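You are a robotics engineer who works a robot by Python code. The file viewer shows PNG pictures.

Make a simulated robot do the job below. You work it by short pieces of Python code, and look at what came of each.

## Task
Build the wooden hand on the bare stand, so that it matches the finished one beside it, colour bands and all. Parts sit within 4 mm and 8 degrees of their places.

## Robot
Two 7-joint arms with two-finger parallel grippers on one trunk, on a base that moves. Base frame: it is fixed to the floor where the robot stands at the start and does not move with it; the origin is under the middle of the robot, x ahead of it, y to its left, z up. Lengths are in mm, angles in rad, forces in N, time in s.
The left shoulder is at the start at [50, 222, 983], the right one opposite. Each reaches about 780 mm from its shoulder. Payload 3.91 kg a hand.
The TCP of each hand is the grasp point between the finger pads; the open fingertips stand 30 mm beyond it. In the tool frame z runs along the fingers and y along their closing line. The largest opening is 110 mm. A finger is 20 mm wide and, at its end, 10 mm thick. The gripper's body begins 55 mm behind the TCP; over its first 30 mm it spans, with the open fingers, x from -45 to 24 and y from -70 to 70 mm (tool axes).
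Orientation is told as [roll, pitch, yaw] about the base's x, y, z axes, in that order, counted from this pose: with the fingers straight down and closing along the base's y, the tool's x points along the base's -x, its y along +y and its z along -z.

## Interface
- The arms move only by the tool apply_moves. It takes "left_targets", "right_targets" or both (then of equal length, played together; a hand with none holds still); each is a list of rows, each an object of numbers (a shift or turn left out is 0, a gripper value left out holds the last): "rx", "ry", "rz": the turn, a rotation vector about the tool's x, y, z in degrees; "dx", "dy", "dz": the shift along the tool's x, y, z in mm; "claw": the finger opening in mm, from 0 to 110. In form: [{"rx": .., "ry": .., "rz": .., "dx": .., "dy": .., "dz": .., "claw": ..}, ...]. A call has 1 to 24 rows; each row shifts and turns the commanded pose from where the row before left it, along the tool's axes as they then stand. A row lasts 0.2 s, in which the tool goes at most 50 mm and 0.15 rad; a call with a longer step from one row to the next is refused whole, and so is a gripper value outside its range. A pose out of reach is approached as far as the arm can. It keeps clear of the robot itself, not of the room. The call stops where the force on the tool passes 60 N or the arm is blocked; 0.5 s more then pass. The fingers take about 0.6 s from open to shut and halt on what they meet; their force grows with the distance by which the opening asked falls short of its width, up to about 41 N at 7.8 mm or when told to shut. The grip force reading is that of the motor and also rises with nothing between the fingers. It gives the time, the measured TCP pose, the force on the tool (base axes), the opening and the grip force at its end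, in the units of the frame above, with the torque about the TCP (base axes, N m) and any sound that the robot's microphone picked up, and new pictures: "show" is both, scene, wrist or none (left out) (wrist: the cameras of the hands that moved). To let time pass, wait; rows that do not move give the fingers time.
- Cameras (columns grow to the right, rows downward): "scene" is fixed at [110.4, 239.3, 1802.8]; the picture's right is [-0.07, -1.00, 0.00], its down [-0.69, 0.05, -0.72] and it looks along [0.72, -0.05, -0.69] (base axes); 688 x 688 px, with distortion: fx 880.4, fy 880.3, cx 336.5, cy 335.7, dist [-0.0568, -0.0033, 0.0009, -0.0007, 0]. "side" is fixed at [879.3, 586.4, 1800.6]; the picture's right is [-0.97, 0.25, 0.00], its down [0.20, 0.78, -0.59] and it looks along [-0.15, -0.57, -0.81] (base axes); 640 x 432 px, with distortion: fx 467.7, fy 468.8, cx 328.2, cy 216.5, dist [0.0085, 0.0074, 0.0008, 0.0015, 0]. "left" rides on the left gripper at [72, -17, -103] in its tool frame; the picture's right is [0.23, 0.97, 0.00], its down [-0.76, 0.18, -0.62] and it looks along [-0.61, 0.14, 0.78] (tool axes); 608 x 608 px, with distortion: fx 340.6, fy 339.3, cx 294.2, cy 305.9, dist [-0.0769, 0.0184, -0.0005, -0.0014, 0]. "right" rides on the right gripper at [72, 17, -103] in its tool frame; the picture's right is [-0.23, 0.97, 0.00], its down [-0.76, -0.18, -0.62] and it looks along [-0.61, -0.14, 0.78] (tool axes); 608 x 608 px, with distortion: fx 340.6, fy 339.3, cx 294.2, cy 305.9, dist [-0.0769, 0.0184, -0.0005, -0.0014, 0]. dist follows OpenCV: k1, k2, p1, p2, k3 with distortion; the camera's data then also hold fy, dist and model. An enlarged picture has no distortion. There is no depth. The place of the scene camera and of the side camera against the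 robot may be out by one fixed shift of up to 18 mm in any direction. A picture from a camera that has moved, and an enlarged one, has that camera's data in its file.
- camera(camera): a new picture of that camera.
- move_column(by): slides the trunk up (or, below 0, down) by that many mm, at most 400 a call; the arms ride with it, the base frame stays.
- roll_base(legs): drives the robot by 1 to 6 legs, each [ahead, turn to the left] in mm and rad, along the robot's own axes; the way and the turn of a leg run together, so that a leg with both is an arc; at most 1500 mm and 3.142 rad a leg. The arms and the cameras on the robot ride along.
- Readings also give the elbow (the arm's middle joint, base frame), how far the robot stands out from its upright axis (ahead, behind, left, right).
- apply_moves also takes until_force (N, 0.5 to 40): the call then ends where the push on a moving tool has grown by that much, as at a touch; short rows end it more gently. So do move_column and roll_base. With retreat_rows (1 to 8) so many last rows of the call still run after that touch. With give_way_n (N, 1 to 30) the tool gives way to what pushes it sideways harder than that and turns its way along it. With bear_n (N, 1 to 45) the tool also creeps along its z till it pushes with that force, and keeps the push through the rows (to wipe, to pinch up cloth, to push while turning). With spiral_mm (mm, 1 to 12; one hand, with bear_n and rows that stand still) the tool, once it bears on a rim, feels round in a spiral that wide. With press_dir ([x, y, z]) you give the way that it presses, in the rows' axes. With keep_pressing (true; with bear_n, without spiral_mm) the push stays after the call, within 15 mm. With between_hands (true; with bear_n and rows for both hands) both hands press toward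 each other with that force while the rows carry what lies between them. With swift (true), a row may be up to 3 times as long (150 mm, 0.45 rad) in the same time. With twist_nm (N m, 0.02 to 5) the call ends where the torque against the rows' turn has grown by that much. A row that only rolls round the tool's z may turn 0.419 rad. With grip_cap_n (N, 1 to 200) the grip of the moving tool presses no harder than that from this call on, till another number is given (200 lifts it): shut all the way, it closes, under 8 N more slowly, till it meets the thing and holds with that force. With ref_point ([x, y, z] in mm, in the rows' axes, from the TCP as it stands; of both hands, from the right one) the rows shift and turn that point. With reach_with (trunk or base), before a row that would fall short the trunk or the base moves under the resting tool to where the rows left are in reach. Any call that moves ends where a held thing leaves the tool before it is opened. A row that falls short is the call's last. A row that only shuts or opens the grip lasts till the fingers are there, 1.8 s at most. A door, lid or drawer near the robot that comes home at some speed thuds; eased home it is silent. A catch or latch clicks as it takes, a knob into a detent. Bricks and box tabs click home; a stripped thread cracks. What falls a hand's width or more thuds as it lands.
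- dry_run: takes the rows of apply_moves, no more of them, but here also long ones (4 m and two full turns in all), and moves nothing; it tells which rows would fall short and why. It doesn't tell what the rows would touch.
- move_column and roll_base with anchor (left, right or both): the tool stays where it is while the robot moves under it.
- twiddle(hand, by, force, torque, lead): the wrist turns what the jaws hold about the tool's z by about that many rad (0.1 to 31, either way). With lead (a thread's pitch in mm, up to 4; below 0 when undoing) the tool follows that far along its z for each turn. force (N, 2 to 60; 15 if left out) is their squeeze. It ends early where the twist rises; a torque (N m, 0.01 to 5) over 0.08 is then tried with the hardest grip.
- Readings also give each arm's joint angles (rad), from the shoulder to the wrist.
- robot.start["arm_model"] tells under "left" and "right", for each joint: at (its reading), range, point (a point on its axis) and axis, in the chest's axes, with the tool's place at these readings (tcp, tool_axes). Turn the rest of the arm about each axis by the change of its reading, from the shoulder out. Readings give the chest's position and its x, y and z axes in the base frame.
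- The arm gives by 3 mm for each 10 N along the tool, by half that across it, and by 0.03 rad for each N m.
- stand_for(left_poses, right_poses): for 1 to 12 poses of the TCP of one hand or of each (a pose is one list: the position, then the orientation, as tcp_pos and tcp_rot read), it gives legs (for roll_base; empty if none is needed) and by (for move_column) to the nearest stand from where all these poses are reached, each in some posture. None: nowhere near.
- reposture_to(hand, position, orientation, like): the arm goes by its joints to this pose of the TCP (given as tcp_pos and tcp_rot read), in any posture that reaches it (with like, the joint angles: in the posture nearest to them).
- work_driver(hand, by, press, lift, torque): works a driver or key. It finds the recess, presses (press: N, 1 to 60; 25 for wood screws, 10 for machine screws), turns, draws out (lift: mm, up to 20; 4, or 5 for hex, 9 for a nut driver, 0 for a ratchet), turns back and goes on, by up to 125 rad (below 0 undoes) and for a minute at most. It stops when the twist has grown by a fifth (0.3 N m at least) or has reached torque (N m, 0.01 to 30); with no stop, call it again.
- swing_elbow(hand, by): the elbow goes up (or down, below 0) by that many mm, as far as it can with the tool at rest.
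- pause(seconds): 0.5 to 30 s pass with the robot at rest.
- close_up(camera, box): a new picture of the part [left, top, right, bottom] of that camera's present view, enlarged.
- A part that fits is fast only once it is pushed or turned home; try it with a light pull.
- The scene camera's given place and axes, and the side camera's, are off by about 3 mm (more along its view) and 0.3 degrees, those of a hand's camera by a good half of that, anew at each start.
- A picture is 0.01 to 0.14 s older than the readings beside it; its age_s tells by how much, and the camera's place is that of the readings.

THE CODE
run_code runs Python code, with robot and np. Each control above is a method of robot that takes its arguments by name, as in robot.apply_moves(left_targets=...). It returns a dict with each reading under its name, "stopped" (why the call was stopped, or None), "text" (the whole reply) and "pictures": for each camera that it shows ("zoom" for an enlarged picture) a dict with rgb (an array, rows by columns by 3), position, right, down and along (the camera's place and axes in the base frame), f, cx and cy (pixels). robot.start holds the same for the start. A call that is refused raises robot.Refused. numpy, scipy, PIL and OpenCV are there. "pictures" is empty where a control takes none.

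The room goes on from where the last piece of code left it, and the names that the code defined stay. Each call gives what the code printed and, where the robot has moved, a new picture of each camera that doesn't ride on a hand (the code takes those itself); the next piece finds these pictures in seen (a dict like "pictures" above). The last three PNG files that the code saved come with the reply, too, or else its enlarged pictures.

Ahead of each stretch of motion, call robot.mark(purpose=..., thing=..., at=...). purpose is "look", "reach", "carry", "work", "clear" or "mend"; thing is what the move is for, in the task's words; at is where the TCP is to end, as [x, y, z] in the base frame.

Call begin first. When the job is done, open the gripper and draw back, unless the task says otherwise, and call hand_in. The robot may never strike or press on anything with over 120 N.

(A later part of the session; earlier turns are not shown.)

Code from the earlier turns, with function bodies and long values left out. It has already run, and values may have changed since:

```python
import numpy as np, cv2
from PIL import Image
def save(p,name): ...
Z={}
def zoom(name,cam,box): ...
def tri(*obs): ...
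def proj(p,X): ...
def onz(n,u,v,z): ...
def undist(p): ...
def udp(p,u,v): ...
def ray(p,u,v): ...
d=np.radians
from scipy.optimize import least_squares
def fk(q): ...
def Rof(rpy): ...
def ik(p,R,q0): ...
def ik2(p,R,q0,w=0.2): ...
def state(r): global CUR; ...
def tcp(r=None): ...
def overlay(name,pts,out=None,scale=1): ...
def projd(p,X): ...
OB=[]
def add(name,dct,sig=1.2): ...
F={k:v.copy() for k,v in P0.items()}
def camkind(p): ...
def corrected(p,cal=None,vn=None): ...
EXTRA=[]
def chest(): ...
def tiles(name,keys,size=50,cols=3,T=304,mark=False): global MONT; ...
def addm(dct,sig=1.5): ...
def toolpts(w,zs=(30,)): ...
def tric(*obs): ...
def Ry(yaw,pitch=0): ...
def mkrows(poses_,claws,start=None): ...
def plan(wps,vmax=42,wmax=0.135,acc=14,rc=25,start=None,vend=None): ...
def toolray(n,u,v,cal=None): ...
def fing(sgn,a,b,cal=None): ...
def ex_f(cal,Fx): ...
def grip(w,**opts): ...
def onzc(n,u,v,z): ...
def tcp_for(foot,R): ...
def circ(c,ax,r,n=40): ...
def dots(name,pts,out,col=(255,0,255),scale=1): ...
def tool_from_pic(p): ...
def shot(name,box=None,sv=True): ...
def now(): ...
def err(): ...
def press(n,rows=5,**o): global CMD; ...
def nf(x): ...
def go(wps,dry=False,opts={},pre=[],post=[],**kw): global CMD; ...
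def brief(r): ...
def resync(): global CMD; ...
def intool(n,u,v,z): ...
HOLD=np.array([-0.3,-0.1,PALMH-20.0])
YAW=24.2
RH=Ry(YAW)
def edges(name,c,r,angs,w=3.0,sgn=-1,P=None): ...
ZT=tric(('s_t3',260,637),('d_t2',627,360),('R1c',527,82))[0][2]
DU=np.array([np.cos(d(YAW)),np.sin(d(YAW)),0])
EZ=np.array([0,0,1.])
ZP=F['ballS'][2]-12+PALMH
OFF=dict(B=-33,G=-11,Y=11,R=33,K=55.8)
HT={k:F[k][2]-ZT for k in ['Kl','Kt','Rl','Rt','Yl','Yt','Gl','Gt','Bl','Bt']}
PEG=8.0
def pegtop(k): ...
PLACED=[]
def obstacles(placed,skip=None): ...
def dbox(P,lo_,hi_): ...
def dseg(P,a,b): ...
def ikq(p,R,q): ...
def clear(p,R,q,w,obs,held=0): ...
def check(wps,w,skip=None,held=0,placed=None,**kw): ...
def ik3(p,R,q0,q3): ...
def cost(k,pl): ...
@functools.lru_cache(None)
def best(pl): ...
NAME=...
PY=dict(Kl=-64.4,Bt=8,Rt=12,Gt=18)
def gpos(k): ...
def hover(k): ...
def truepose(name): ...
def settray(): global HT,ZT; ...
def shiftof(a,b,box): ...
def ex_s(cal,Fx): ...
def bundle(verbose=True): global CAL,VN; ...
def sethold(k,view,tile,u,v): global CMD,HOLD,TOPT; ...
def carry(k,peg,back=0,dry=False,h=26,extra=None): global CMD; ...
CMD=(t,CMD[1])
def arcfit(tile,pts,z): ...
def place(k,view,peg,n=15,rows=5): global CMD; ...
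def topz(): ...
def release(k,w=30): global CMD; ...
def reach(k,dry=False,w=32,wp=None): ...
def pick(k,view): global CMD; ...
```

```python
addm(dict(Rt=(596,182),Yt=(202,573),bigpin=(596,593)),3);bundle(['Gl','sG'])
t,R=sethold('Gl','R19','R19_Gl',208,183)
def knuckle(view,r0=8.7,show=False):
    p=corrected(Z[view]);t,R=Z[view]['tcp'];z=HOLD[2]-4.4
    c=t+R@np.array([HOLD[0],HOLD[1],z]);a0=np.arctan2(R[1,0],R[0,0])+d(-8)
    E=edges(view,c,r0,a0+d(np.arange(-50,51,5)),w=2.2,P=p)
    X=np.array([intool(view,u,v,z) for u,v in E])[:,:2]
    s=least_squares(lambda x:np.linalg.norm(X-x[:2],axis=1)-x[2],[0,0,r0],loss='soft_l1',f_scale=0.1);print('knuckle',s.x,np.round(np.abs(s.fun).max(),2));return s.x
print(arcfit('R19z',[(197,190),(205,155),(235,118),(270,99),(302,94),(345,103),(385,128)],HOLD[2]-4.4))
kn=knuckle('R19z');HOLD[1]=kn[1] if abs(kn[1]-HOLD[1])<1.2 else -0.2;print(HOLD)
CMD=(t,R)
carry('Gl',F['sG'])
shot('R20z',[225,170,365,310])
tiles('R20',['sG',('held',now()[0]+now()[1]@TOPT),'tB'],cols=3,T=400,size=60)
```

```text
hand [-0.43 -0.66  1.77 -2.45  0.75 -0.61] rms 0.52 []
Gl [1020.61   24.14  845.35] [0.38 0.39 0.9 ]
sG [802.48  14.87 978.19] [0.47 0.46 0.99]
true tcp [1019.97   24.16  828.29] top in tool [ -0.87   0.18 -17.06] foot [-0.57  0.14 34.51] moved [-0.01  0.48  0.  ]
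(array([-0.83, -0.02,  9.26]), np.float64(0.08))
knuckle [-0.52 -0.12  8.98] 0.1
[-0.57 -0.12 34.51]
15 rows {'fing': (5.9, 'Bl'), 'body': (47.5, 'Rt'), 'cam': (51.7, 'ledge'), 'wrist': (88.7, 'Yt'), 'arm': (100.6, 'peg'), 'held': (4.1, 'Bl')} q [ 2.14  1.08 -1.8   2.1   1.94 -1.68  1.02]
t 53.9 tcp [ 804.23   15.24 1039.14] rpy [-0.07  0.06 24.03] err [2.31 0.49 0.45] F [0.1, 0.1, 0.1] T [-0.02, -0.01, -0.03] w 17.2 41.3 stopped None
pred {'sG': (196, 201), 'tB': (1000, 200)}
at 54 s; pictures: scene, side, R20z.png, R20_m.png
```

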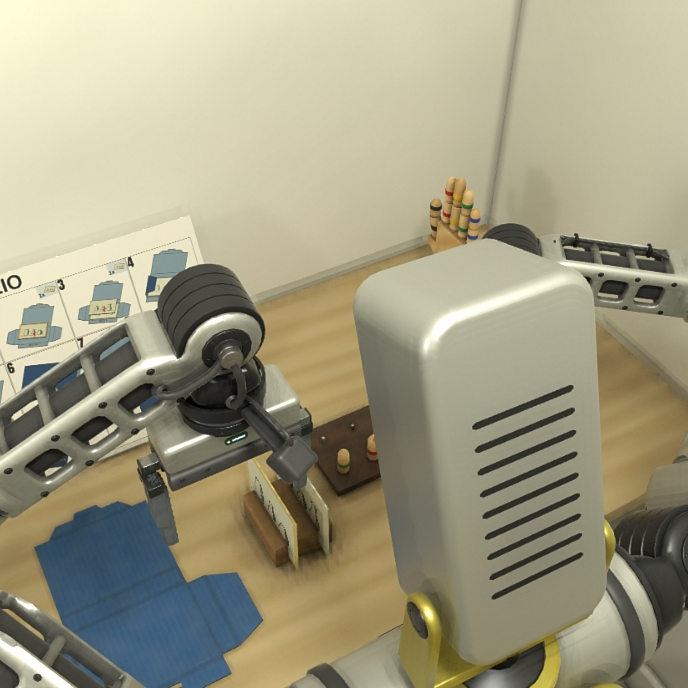

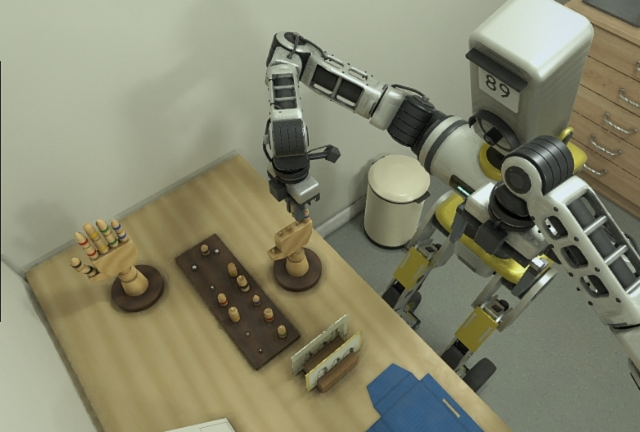

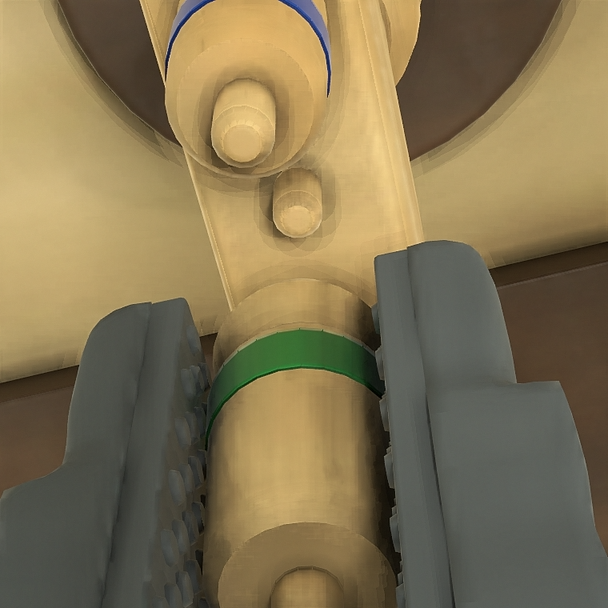

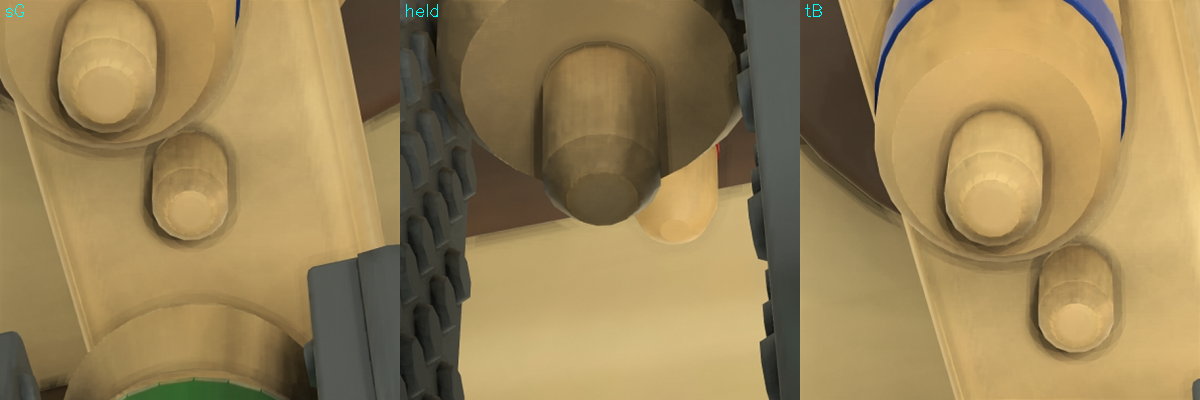

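```python
def ex_t(cal,Fx):
    o=[0.]
    for f in OFF:
        if 't'+f in Fx:
            x=Fx['t'+f]-Fx['s'+f]-EZ*(HT[f+'l']-PEG)-(DU*12.3 if f=='K' else 0)
            o+=list(x/np.array([.4,.4,.5]))
    return np.array(o)
EXTRA[:]=[ex_f,ex_s,ex_t]
OB.append(('tB','R17_tB',196,200,3))
addm(dict(sG=(190,209),tB=(991,210)),2);bundle(['sG','sB','tB','sK','sR'])
place('Gl','R20',F['sG'])
zoom('d_21','side',[262,190,342,270])
```

```text
hand [-0.43 -0.65  1.78 -2.44  0.74 -0.7 ] rms 0.52 []
sB [782.43   5.79 978.01] [0.44 0.43 1.01]
sG [802.55  14.79 978.22] [0.44 0.43 0.98]
sK [863.69  42.51 935.9 ] [0.69 0.8  1.24]
sR [842.45  32.74 977.98] [0.52 0.57 1.02]
tB [ 782.51    5.77 1010.22] [0.48 0.44 1.09]
foot-peg [ 1.71  0.78 26.23]
t 54.8 tcp [ 800.77   14.47 1013.92] rpy [-0.06  0.16 24.02] err [-1.22 -0.2  -0.31] F [-0.6, 0.9, 0.0] T [0.0, 0.03, 0.0] w 17.2 41.0 stopped None
t 56.2 tcp [ 801.2    14.2  1005.55] rpy [-0.01 -0.2  24.09] err [0. 0. 0.] F [0.3, -0.4, 14.5] T [0.0, -0.03, -0.01] w 17.2 41.2 stopped None
   > right_mean force: [0.0, -0.42, 9.45]
   > heard: snap
foot-peg [-0.67 -0.42 -7.17]
at 56 s; pictures: scene, side, d_21.png
```

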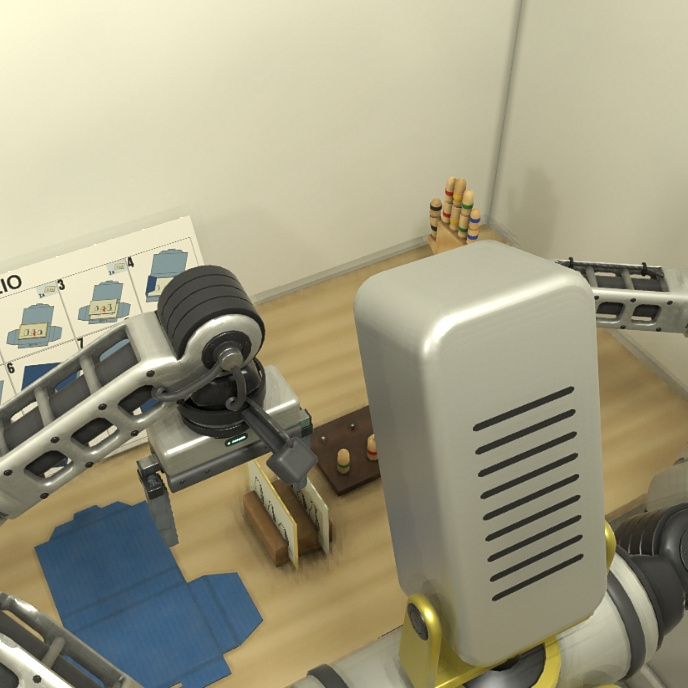

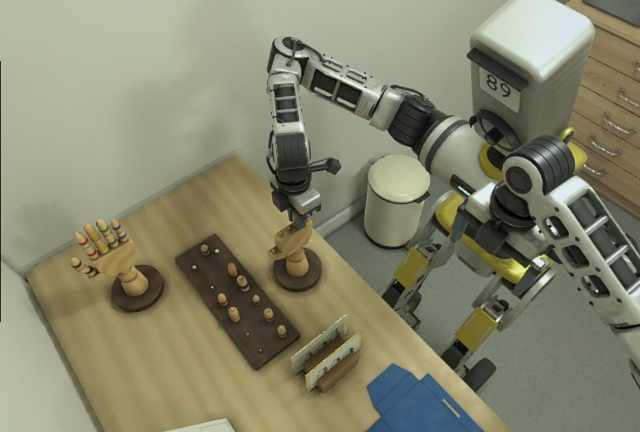

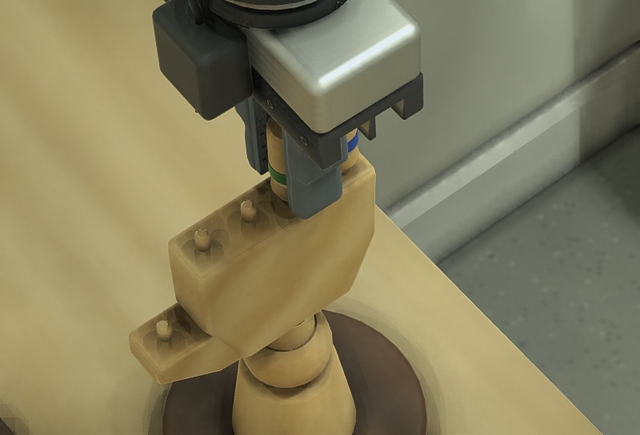

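```python
PLACED.append('Gl');print(CUR['right_joint angles'],CUR['right_elbow'])
def reach(k,dry=False,w=32,wp=None,minc=10):
    R1=Ry(PY.get(k,YAW));H=hover(k);c0=CMD[0];zc=topz()+30+14
    wp=wp or [(np.r_[c0[:2],zc+6],RH),(np.r_[(c0*0.2+H*0.8)[:2],zc-4],R1,None,w),(H+EZ*40,R1),(H,R1)]
    b=check(wp+[(gpos(k),R1)],w,rc=35)
    if dry or min(v[0] for a,v in b.items() if a not in('fing','held'))<minc or b['fing'][0]<1.5: print('not moved');return
    robot.mark(purpose='reach',thing=NAME[k],at=list(gpos(k)))
    return go(wp,rc=35)
release('Gl')
F['tG']=F['sG']+EZ*(HT['Gl']-PEG)
tiles('R21',['tB','tG'],T=400,size=60)
if reach('Bt'): tiles('R22',['Bt','Rl','Kl','Yl','Rt','Yt'],cols=3,T=304,size=50)
```

```text
[2.089, 1.105, -1.84, 2.143, 1.866, -1.611, 1.038] [750.6, -266.5, 1176.9]
t 57.1 tcp [ 801.76   13.38 1004.24] rpy [ 0.1  -0.13 23.9 ] err [ 0.56 -0.82 -1.31] F [-0.3, -0.3, -0.1] T [0.02, 0.02, 0.01] w 30.2 0.0 stopped None
   > right_mean force: [-0.63, 0.25, 0.28]
pred {'tB': (198, 198), 'tG': (599, 200)}
13 rows {'fing': (5.3, 'Gl'), 'body': (26.9, 'ledge'), 'cam': (25.4, 'ledge'), 'wrist': (29.9, 'ledge'), 'arm': (36.6, 'Gl')} q [ 1.66  0.71 -2.    1.51  1.66 -1.21  1.07]
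t 59.9 tcp [921.36  87.75 872.41] rpy [-0.03  0.08  8.26] err [-2.11 -1.13 -3.21] F [-0.3, -0.5, -0.1] T [0.0, 0.01, -0.04] w 32.7 0.1 stopped None
pred {'Bt': (154, 155), 'Rl': (453, 151), 'Kl': (763, 150), 'Yl': (152, 457), 'Rt': (458, 456), 'Yt': (759, 455)}
at 60 s; pictures: scene, side, R21_m.png, R22_m.png
```

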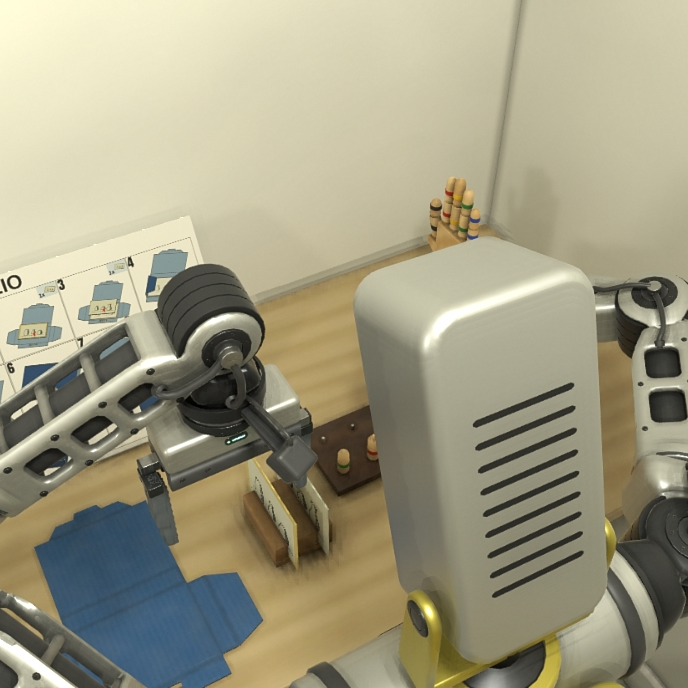

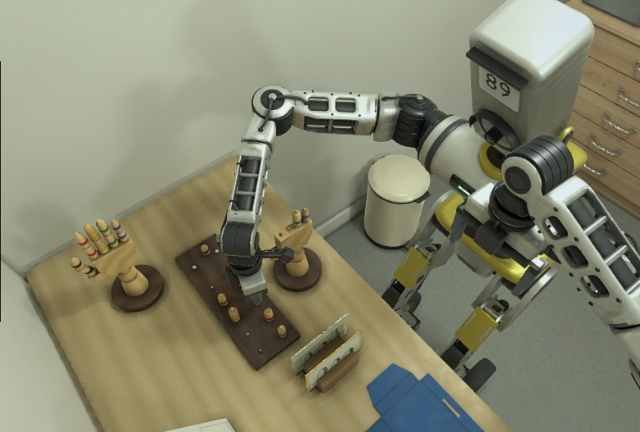

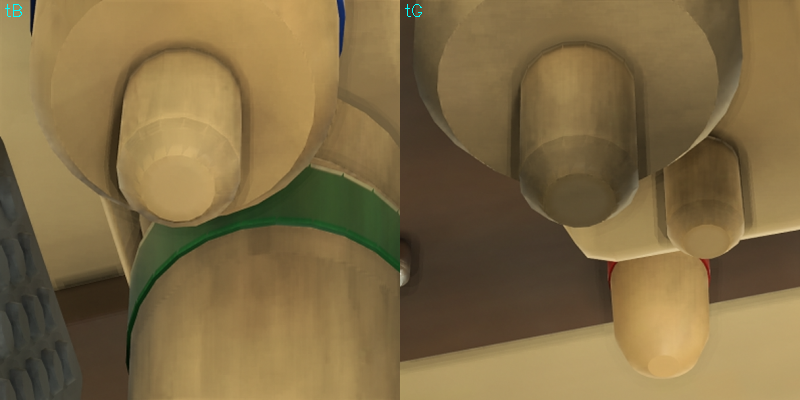

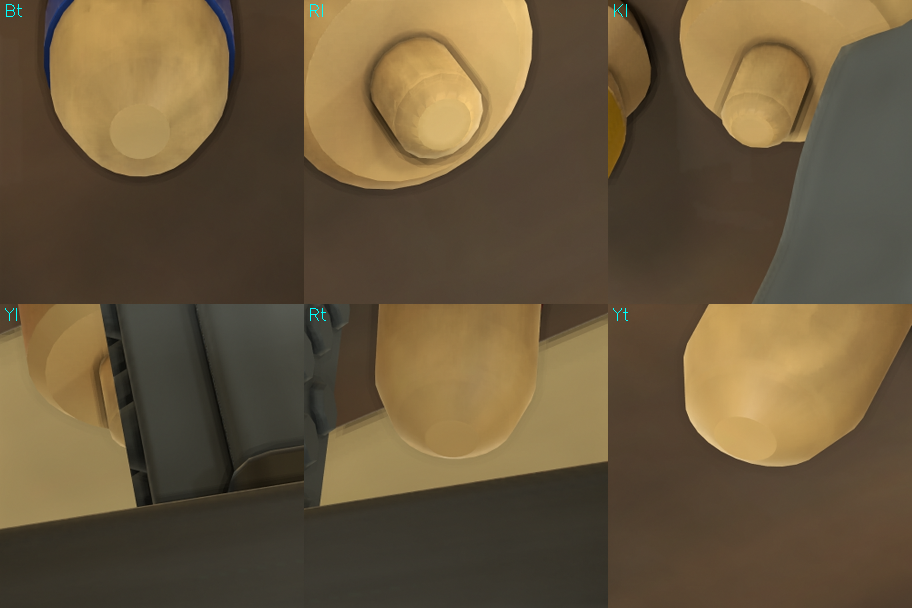

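```python
OB.extend([('tB','R21_tB',181,189,3),('tG','R21_tG',182,199,3),('sR','R21_tG',306,240,3)])
addm(dict(Bt=(140,131),Rl=(446,125),Kl=(751,129),Rt=(454,438),Yt=(745,439)),2)
bundle(['Bt','tB','tG']);print(CUR['right_joint angles'])
pick('Bt','R22')
shot('R23z',[235,215,355,335])
tiles('R23',['Bt','Rl','Kl','Yt'],cols=2,T=400,size=60)
```

```text
hand [-0.44 -0.67  1.72 -2.43  0.94 -1.4 ] rms 0.53 []
Bt [923.38  88.65 829.35] [0.38 0.4  0.92]
tB [ 782.29    5.64 1010.18] [0.46 0.41 1.08]
tG [ 802.37   14.61 1022.  ] [0.54 0.44 1.01]
[1.723, 0.745, -1.941, 1.555, 1.695, -1.307, 1.072]
true-cmd [-0.53 -0.62 -2.75]
t 61.6 tcp [923.29  89.64 830.28] rpy [-0.1   0.2   7.68] err [-0.06  0.79  2.41] F [0.2, -3.1, 1.0] T [-0.06, -0.01, 0.0] w 14.4 40.7 stopped None
   > right_mean force: [0.02, -0.9, 0.23]
pred {'Bt': (201, 201), 'Rl': (599, 204), 'Kl': (203, 599), 'Yt': (600, 597)}
at 62 s; pictures: scene, side, R23z.png, R23_m.png
```

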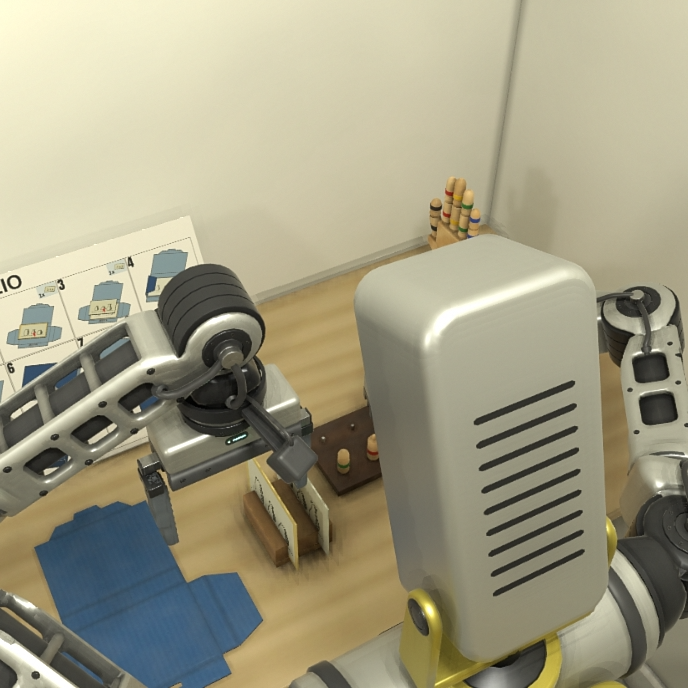

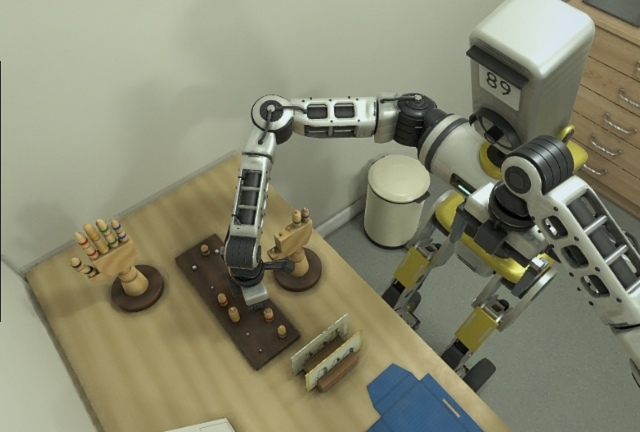

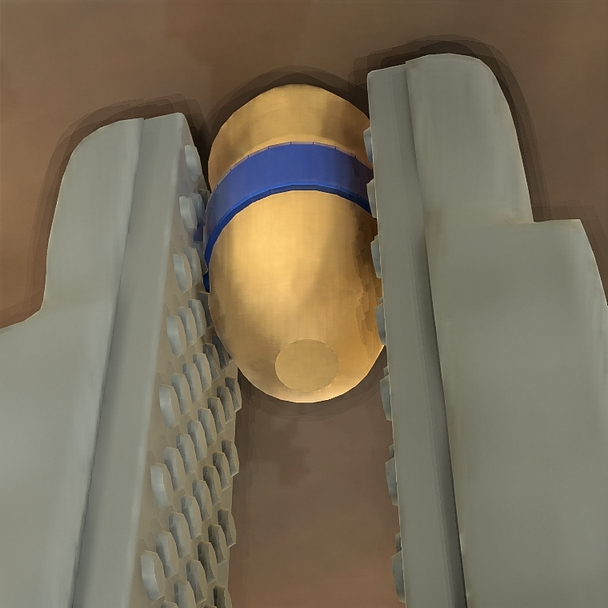

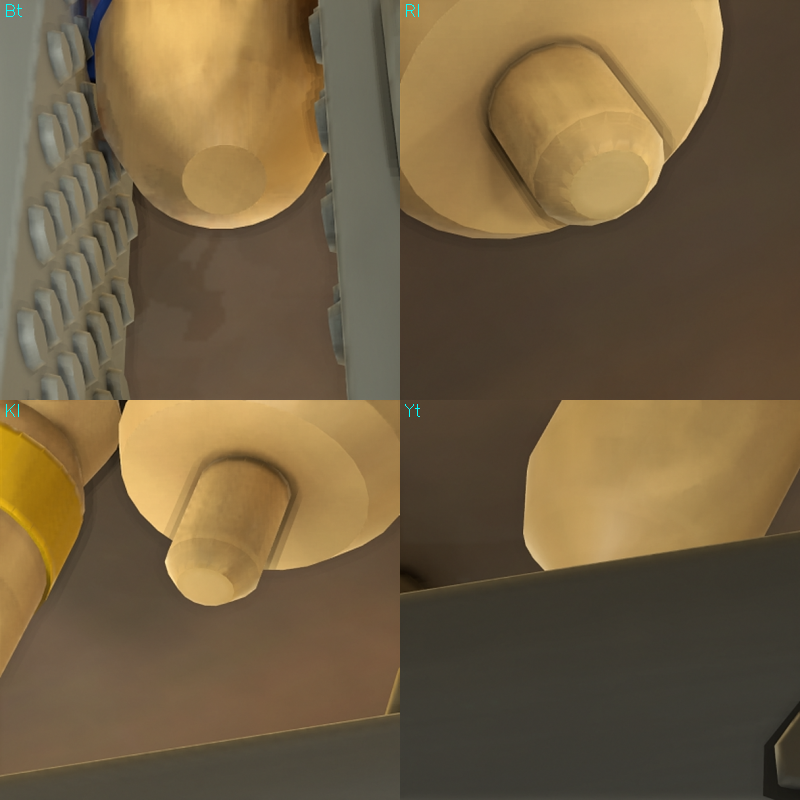

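```python
addm(dict(Rl=(609,185),Kl=(207,586)),3);bundle(['tB'])
t,R=sethold('Bt','R23','R23_Bt',224,179)
kn=knuckle('R23z',7.6);HOLD[1]=kn[1] if abs(kn[1]-HOLD[1])<1.2 else -0.2;HOLD[0]=(HOLD[0]+kn[0])/2 if abs(kn[0]-HOLD[0])<1.2 else HOLD[0];print(HOLD)
CMD=(t,R)
if carry('Bt',F['tB']):
    shot('R24z',[225,170,365,310])
    tiles('R24',['tB',('held',now()[0]+now()[1]@TOPT)],cols=2,T=400,size=60)
```

```text
hand [-0.44 -0.68  1.69 -2.49  1.03 -1.49] rms 0.53 []
tB [ 782.28    5.65 1010.14] [0.46 0.41 1.08]
true tcp [923.96  89.28 830.57] top in tool [0.96 0.55 1.24] foot [ 0.84  0.62 36.72] moved [-0.39  1.   -0.  ]
knuckle [ 1.24 -0.    7.05] 0.11
[ 1.04 -0.   36.72]
14 rows {'fing': (12.4, 'Rl'), 'body': (26.6, 'ledge'), 'cam': (29.4, 'ledge'), 'wrist': (33.9, 'ledge'), 'arm': (40.6, 'Gl'), 'held': (19.7, 'Gl')} q [ 2.21  1.1  -1.73  2.12  2.03 -1.77  1.06]
t 64.9 tcp [ 783.1     5.33 1072.4 ] rpy [ 0.14 -0.11 24.29] err [-0.13 -0.75 -0.46] F [-0.1, 0.4, -0.5] T [0.04, -0.02, -0.02] w 14.3 40.8 stopped None
pred {'tB': (199, 199)}
at 65 s; pictures: scene, side, R24z.png, R24_m.png
```

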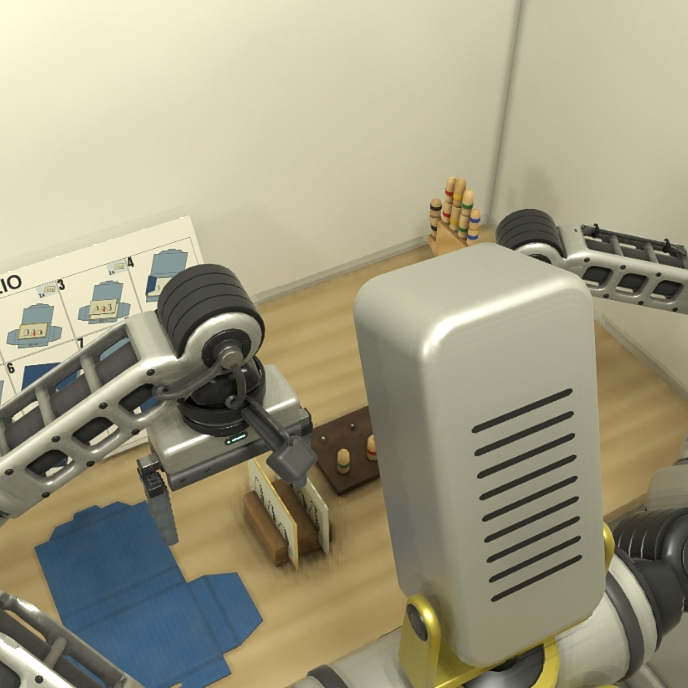

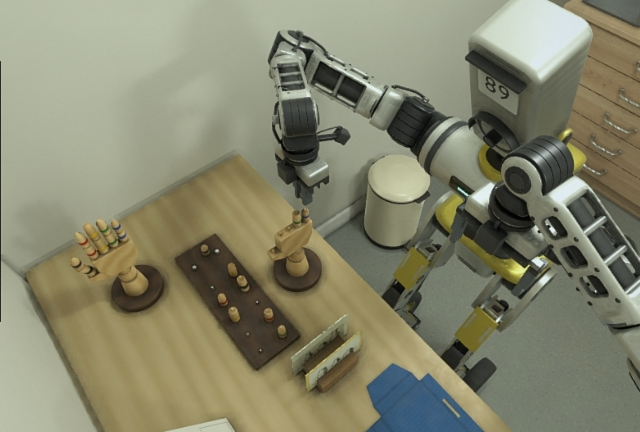

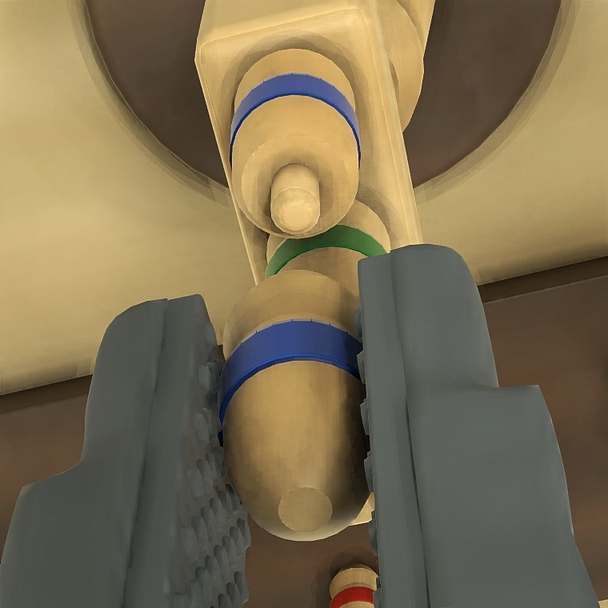

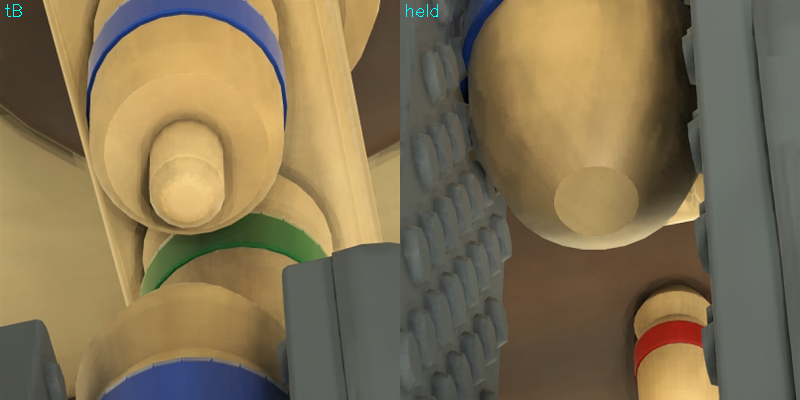

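```python
addm(dict(tB=(186,199)),2);bundle(['tB'])
place('Bt','R24',F['tB'])
zoom('d_25','side',[262,185,342,265])
```

```text
hand [-0.44 -0.69  1.69 -2.58  0.99 -1.63] rms 0.53 []
tB [ 782.3     5.55 1010.12] [0.45 0.4  1.08]
foot-peg [-0.3   0.28 25.55]
t 65.8 tcp [ 783.77    6.58 1049.23] rpy [ 0.19 -0.07 24.37] err [0.52 0.6  0.89] F [-0.4, 0.8, 0.5] T [-0.02, -0.02, 0.0] w 14.3 41.1 stopped None
t 67.1 tcp [ 783.65    6.26 1037.78] rpy [ 0.21 -0.11 24.3 ] err [0. 0. 0.] F [-2.5, -1.5, 8.4] T [-0.04, 0.07, 0.02] w 14.3 40.8 stopped None
   > right_mean force: [-1.71, -0.62, 5.79]
   > heard: snap
foot-peg [ 0.41  0.44 -9.06]
at 67 s; pictures: scene, side, d_25.png
```

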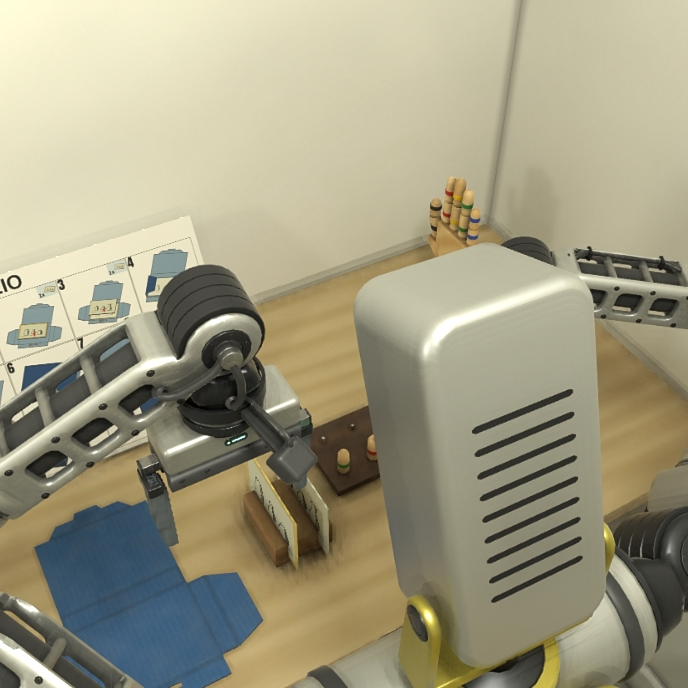

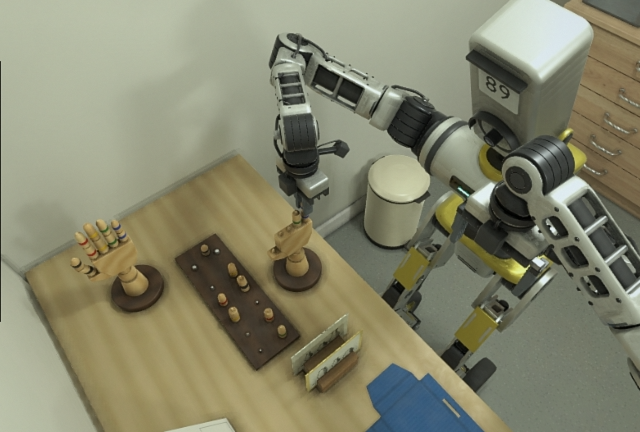

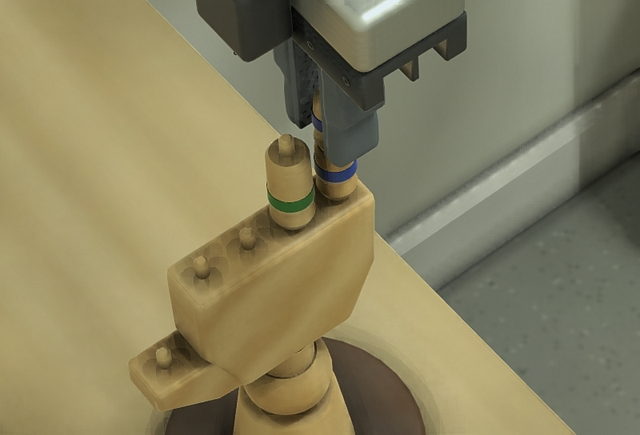

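```python
PLACED.append('Bt')
OB.extend([('sY','d_25',246,232,2),('sR','d_25',200,261,2),('sK','d_25',162,352,2),('tG','d_25',286,139,2)])
release('Bt',28)
k='Kl';R1=Ry(PY[k]);H=hover(k);c0=CMD[0];zc=topz()+44
wp=[(np.r_[c0[:2],zc+6],RH),(np.r_[(c0*0.1+H*0.9)[:2],zc-15],Ry(-35),None,34),(H+EZ*75,R1),(H,R1)]
if reach('Kl',wp=wp,w=34):
    shot('R26',sv=False);overlay('R26',F)
    tiles('R26',['Kl','Yt','Rt','bigpin'],cols=2,T=304,size=50)
```

```text
t 68.0 tcp [ 783.4     5.46 1037.79] rpy [ 0.27 -0.06 24.33] err [-0.24 -0.8   0.01] F [-0.4, -0.3, -0.2] T [-0.01, -0.02, -0.02] w 28.3 0.0 stopped None
   > right_mean force: [-1.05, 0.1, 0.14]
19 rows {'fing': (6.5, 'Bt'), 'body': (10.3, 'ledge'), 'cam': (52.3, 'ledge'), 'wrist': (37.1, 'ledge'), 'arm': (57.8, 'peg')} q [ 1.71  0.82 -2.07  1.49  1.71 -1.19  2.19]
t 72.2 tcp [947.5   39.92 884.4 ] rpy [ -0.32  -0.08 -64.5 ] err [0.09 1.67 1.73] F [0.6, -0.5, -0.5] T [0.02, -0.03, -0.02] w 34.0 0.0 stopped None
pred {'Kl': (151, 151), 'Yt': (458, 152), 'Rt': (149, 456), 'bigpin': (453, 456)}
at 72 s; pictures: scene, side, R26_o.png, R26_m.png
```

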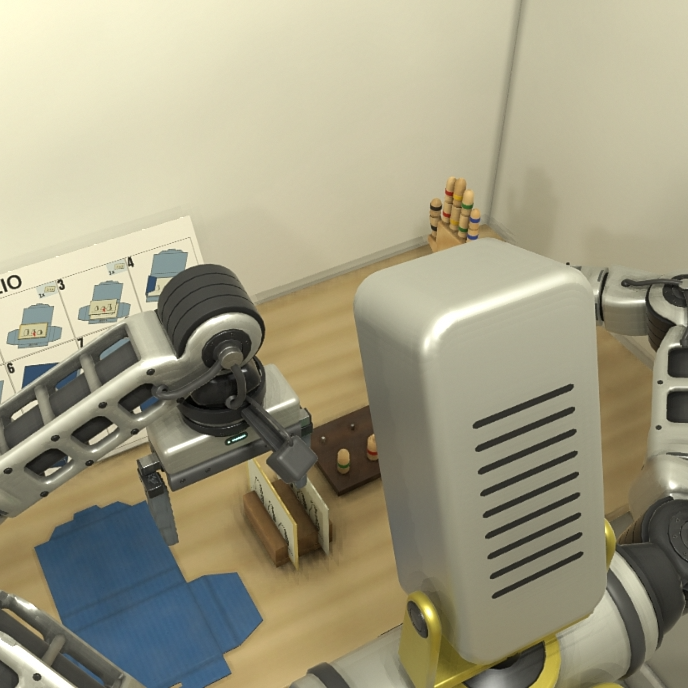

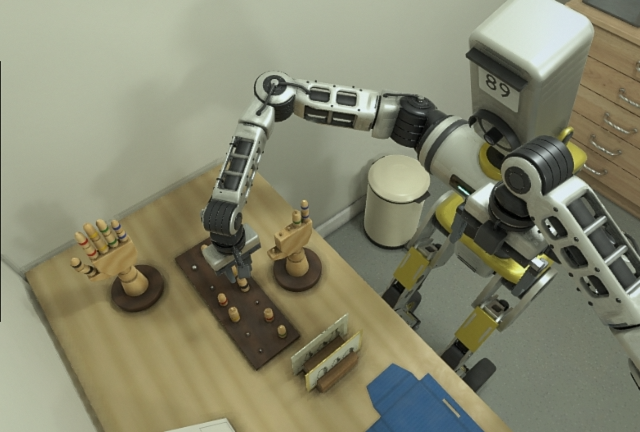

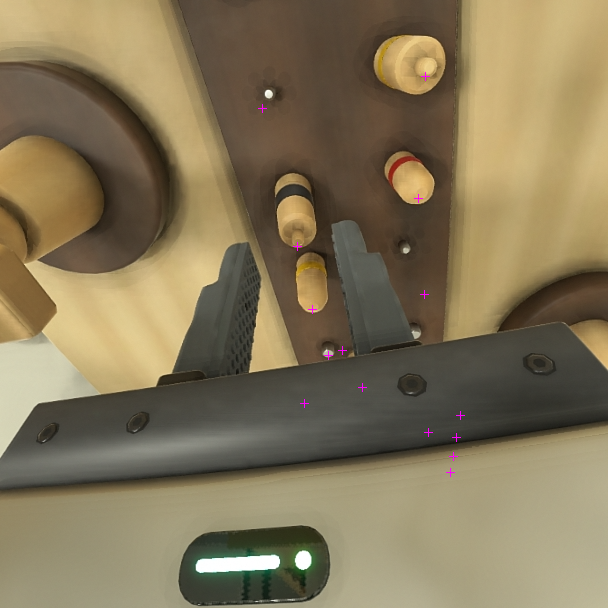

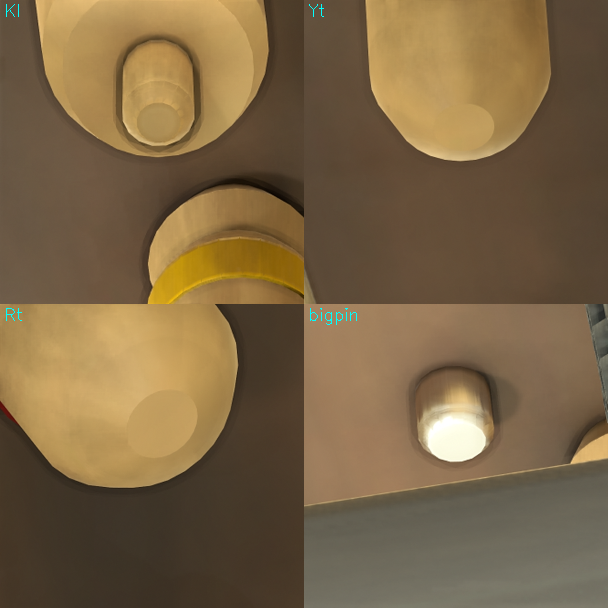

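```python
addm(dict(Kl=(158,123),Yt=(464,126),Rt=(162,424),bigpin=(456,440)),2);bundle(['Kl','sK','sR','sY'])
p=shot('R26z',[248,160,348,260],False)
P_=corrected(p,vn=VN[tuple(np.round(p['tcp'][0],1))])
c=np.r_[F['Kl'][:2],ZT+4.6]-12.3*np.array([np.cos(d(-64.4)),np.sin(d(-64.4)),0])
E=edges('R26z',c,10,d(115.6-8+np.arange(-70,71,5)),w=2.5,P=P_)
def onzp(P,u,v,z):
    o,dd=ray(P,u,v);return o+dd*(z-o[2])/dd[2]
for z in (4,5,6):
    X=np.array([onzp(P_,u,v,ZT+z) for u,v in E])[:,:2]
    s=least_squares(lambda x:np.linalg.norm(X-x[:2],axis=1)-x[2],[c[0],c[1],10],loss='soft_l1',f_scale=0.1);o=F['Kl'][:2]-s.x[:2]
    print(z,s.x,np.abs(s.fun).max().round(2),'lean',np.linalg.norm(o).round(2),np.degrees(np.arctan2(o[1],o[0])).round(1))
im=p['rgb'].copy()
for q in E: cv2.circle(im,(int(q[0]),int(q[1])),1,(255,0,255),-1)
Image.fromarray(im).save('e.png')
```

```text
hand [-0.63 -0.52  1.7  -2.65  0.77 -1.35] rms 0.53 []
Kl [950.37  32.86 836.54] [0.3  0.33 0.87]
sK [863.9   42.72 935.96] [0.57 0.72 1.21]
sR [842.82  32.71 978.4 ] [0.43 0.42 0.95]
sY [822.42  23.77 978.15] [0.47 0.52 1.  ]
4 [945.35  43.46  10.19] 0.05 lean 11.73 -64.6
5 [945.28  43.82  10.14] 0.05 lean 12.08 -65.1
6 [945.21  44.17  10.09] 0.05 lean 12.43 -65.5
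at 72 s; pictures: e.png
```

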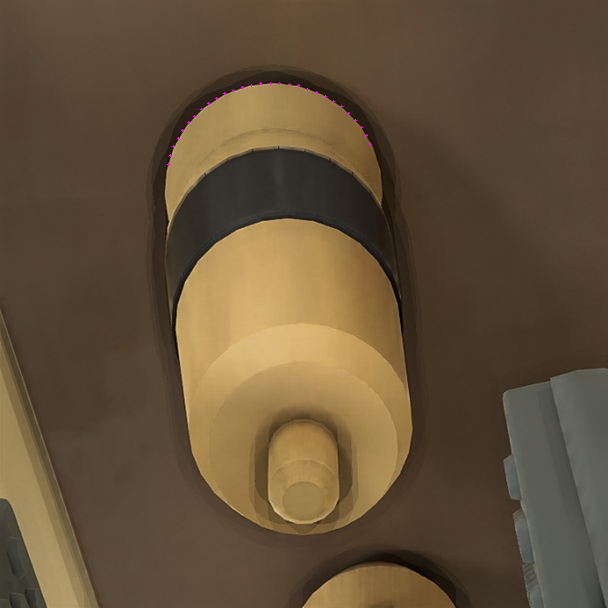

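```python
KLOFF=12.0*np.array([np.cos(d(-64.7)),np.sin(d(-64.7)),0])
pick('Kl','R26')
shot('R27z',[235,205,365,335])
tiles('R27',['Kl','Rt','Yl'],cols=3,T=400,size=60)
```

```text
true-cmd [ 0.04 -0.07  2.37]
t 74.1 tcp [948.66  38.06 827.56] rpy [  0.22  -0.02 -64.39] err [ 0.84 -0.57 -0.17] F [-2.3, 0.1, -0.1] T [-0.01, 0.04, 0.05] w 19.3 41.5 stopped None
   > right_mean force: [-0.98, -0.36, 0.05]
pred {'Kl': (199, 198), 'Rt': (598, 203), 'Yl': (997, 199)}
at 74 s; pictures: scene, side, R27z.png, R27_m.png
```

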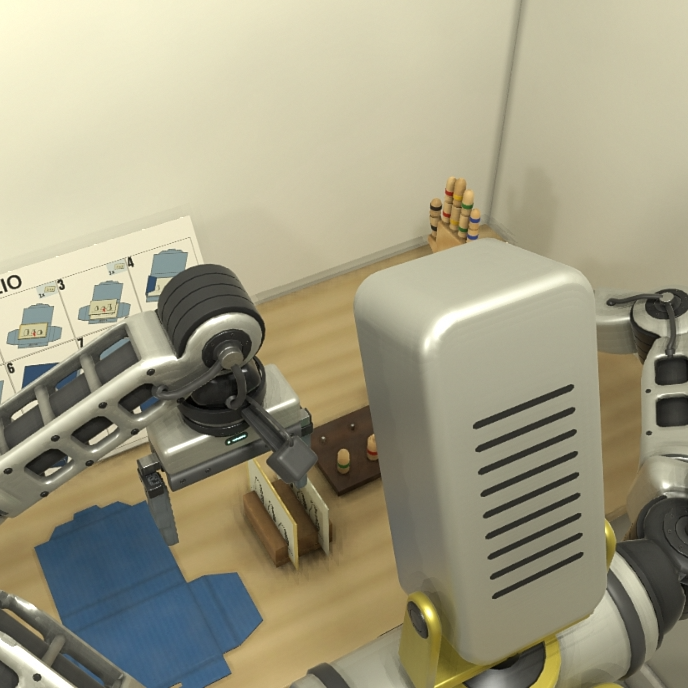

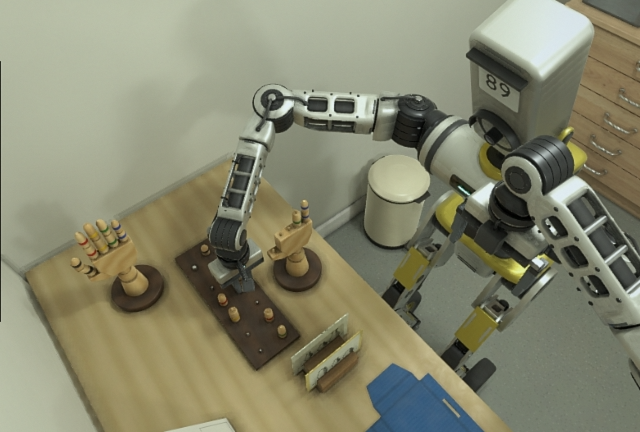

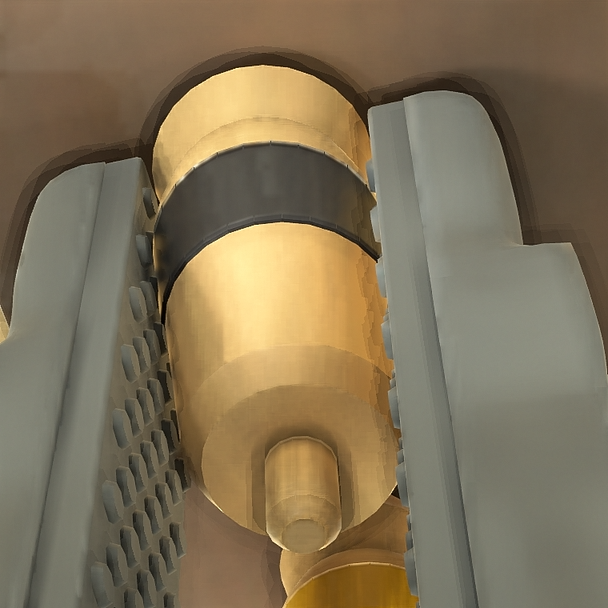

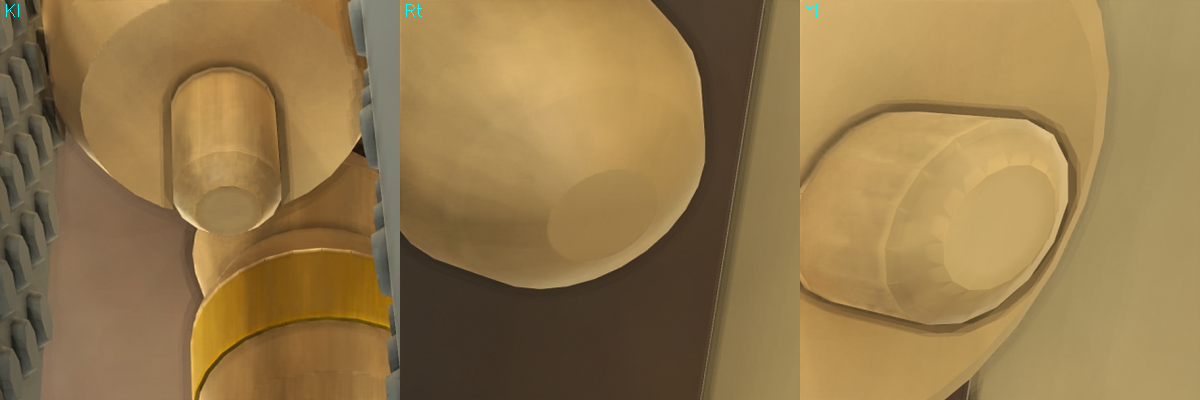

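```python
addm(dict(Rt=(604,215),Yl=(1000,228)),3);bundle(['sK'])
t,R=sethold('Kl','R27','R27_Kl',228,209)
kn=knuckle('R27z',10.1);print('lean in tool',TOPT[:2]-kn[:2])
HOLD[1]=kn[1];HOLD[0]=(HOLD[0]+kn[0])/2 if abs(kn[0]-HOLD[0])<1.2 else HOLD[0];print(HOLD)
CMD=(t,R);H=tcp_for(F['sK']+EZ*26,RH)+DU*22
wp=[(t+EZ*13,R,7),(t+EZ*110,R),(np.r_[(t*0.6+H*0.4)[:2],H[2]+12],Ry(-20)),(H,RH)]
if carry('Kl',F['sK'],extra=wp):
    shot('R28z',[205,110,365,270])
    tiles('R28',['sK','sR','sY',('held',now()[0]+now()[1]@TOPT)],cols=2,T=400,size=60)
```

```text
hand [-0.6  -0.61  1.71 -2.6   0.7  -1.37] rms 0.52 []
sK [863.93  42.61 935.95] [0.57 0.71 1.21]
true tcp [948.25  38.48 827.42] top in tool [-6.36  0.59 -9.13] foot [ 5.64  0.5  33.68] moved [1.12 0.23 0.  ]
knuckle [ 5.31 -0.05 10.21] 0.04
lean in tool [-11.67   0.64]
[ 5.47 -0.05 33.68]
18 rows {'fing': (24.0, 'Yt'), 'body': (10.7, 'ledge'), 'cam': (53.8, 'ledge'), 'wrist': (38.7, 'ledge'), 'arm': (60.9, 'peg'), 'held': (24.0, 'Yt')} q [ 1.96  0.9  -1.82  1.74  1.81 -1.58  0.84]
t 78.2 tcp [888.39  54.53 996.51] rpy [-0.    0.07 24.33] err [-0.57  0.61  0.88] F [-0.3, -0.3, -0.7] T [0.0, 0.0, -0.02] w 19.3 41.1 stopped None
pred {'sK': (201, 200), 'sR': (603, 202), 'sY': (201, 605)}
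at 78 s; pictures: scene, side, R28z.png, R28_m.png
```

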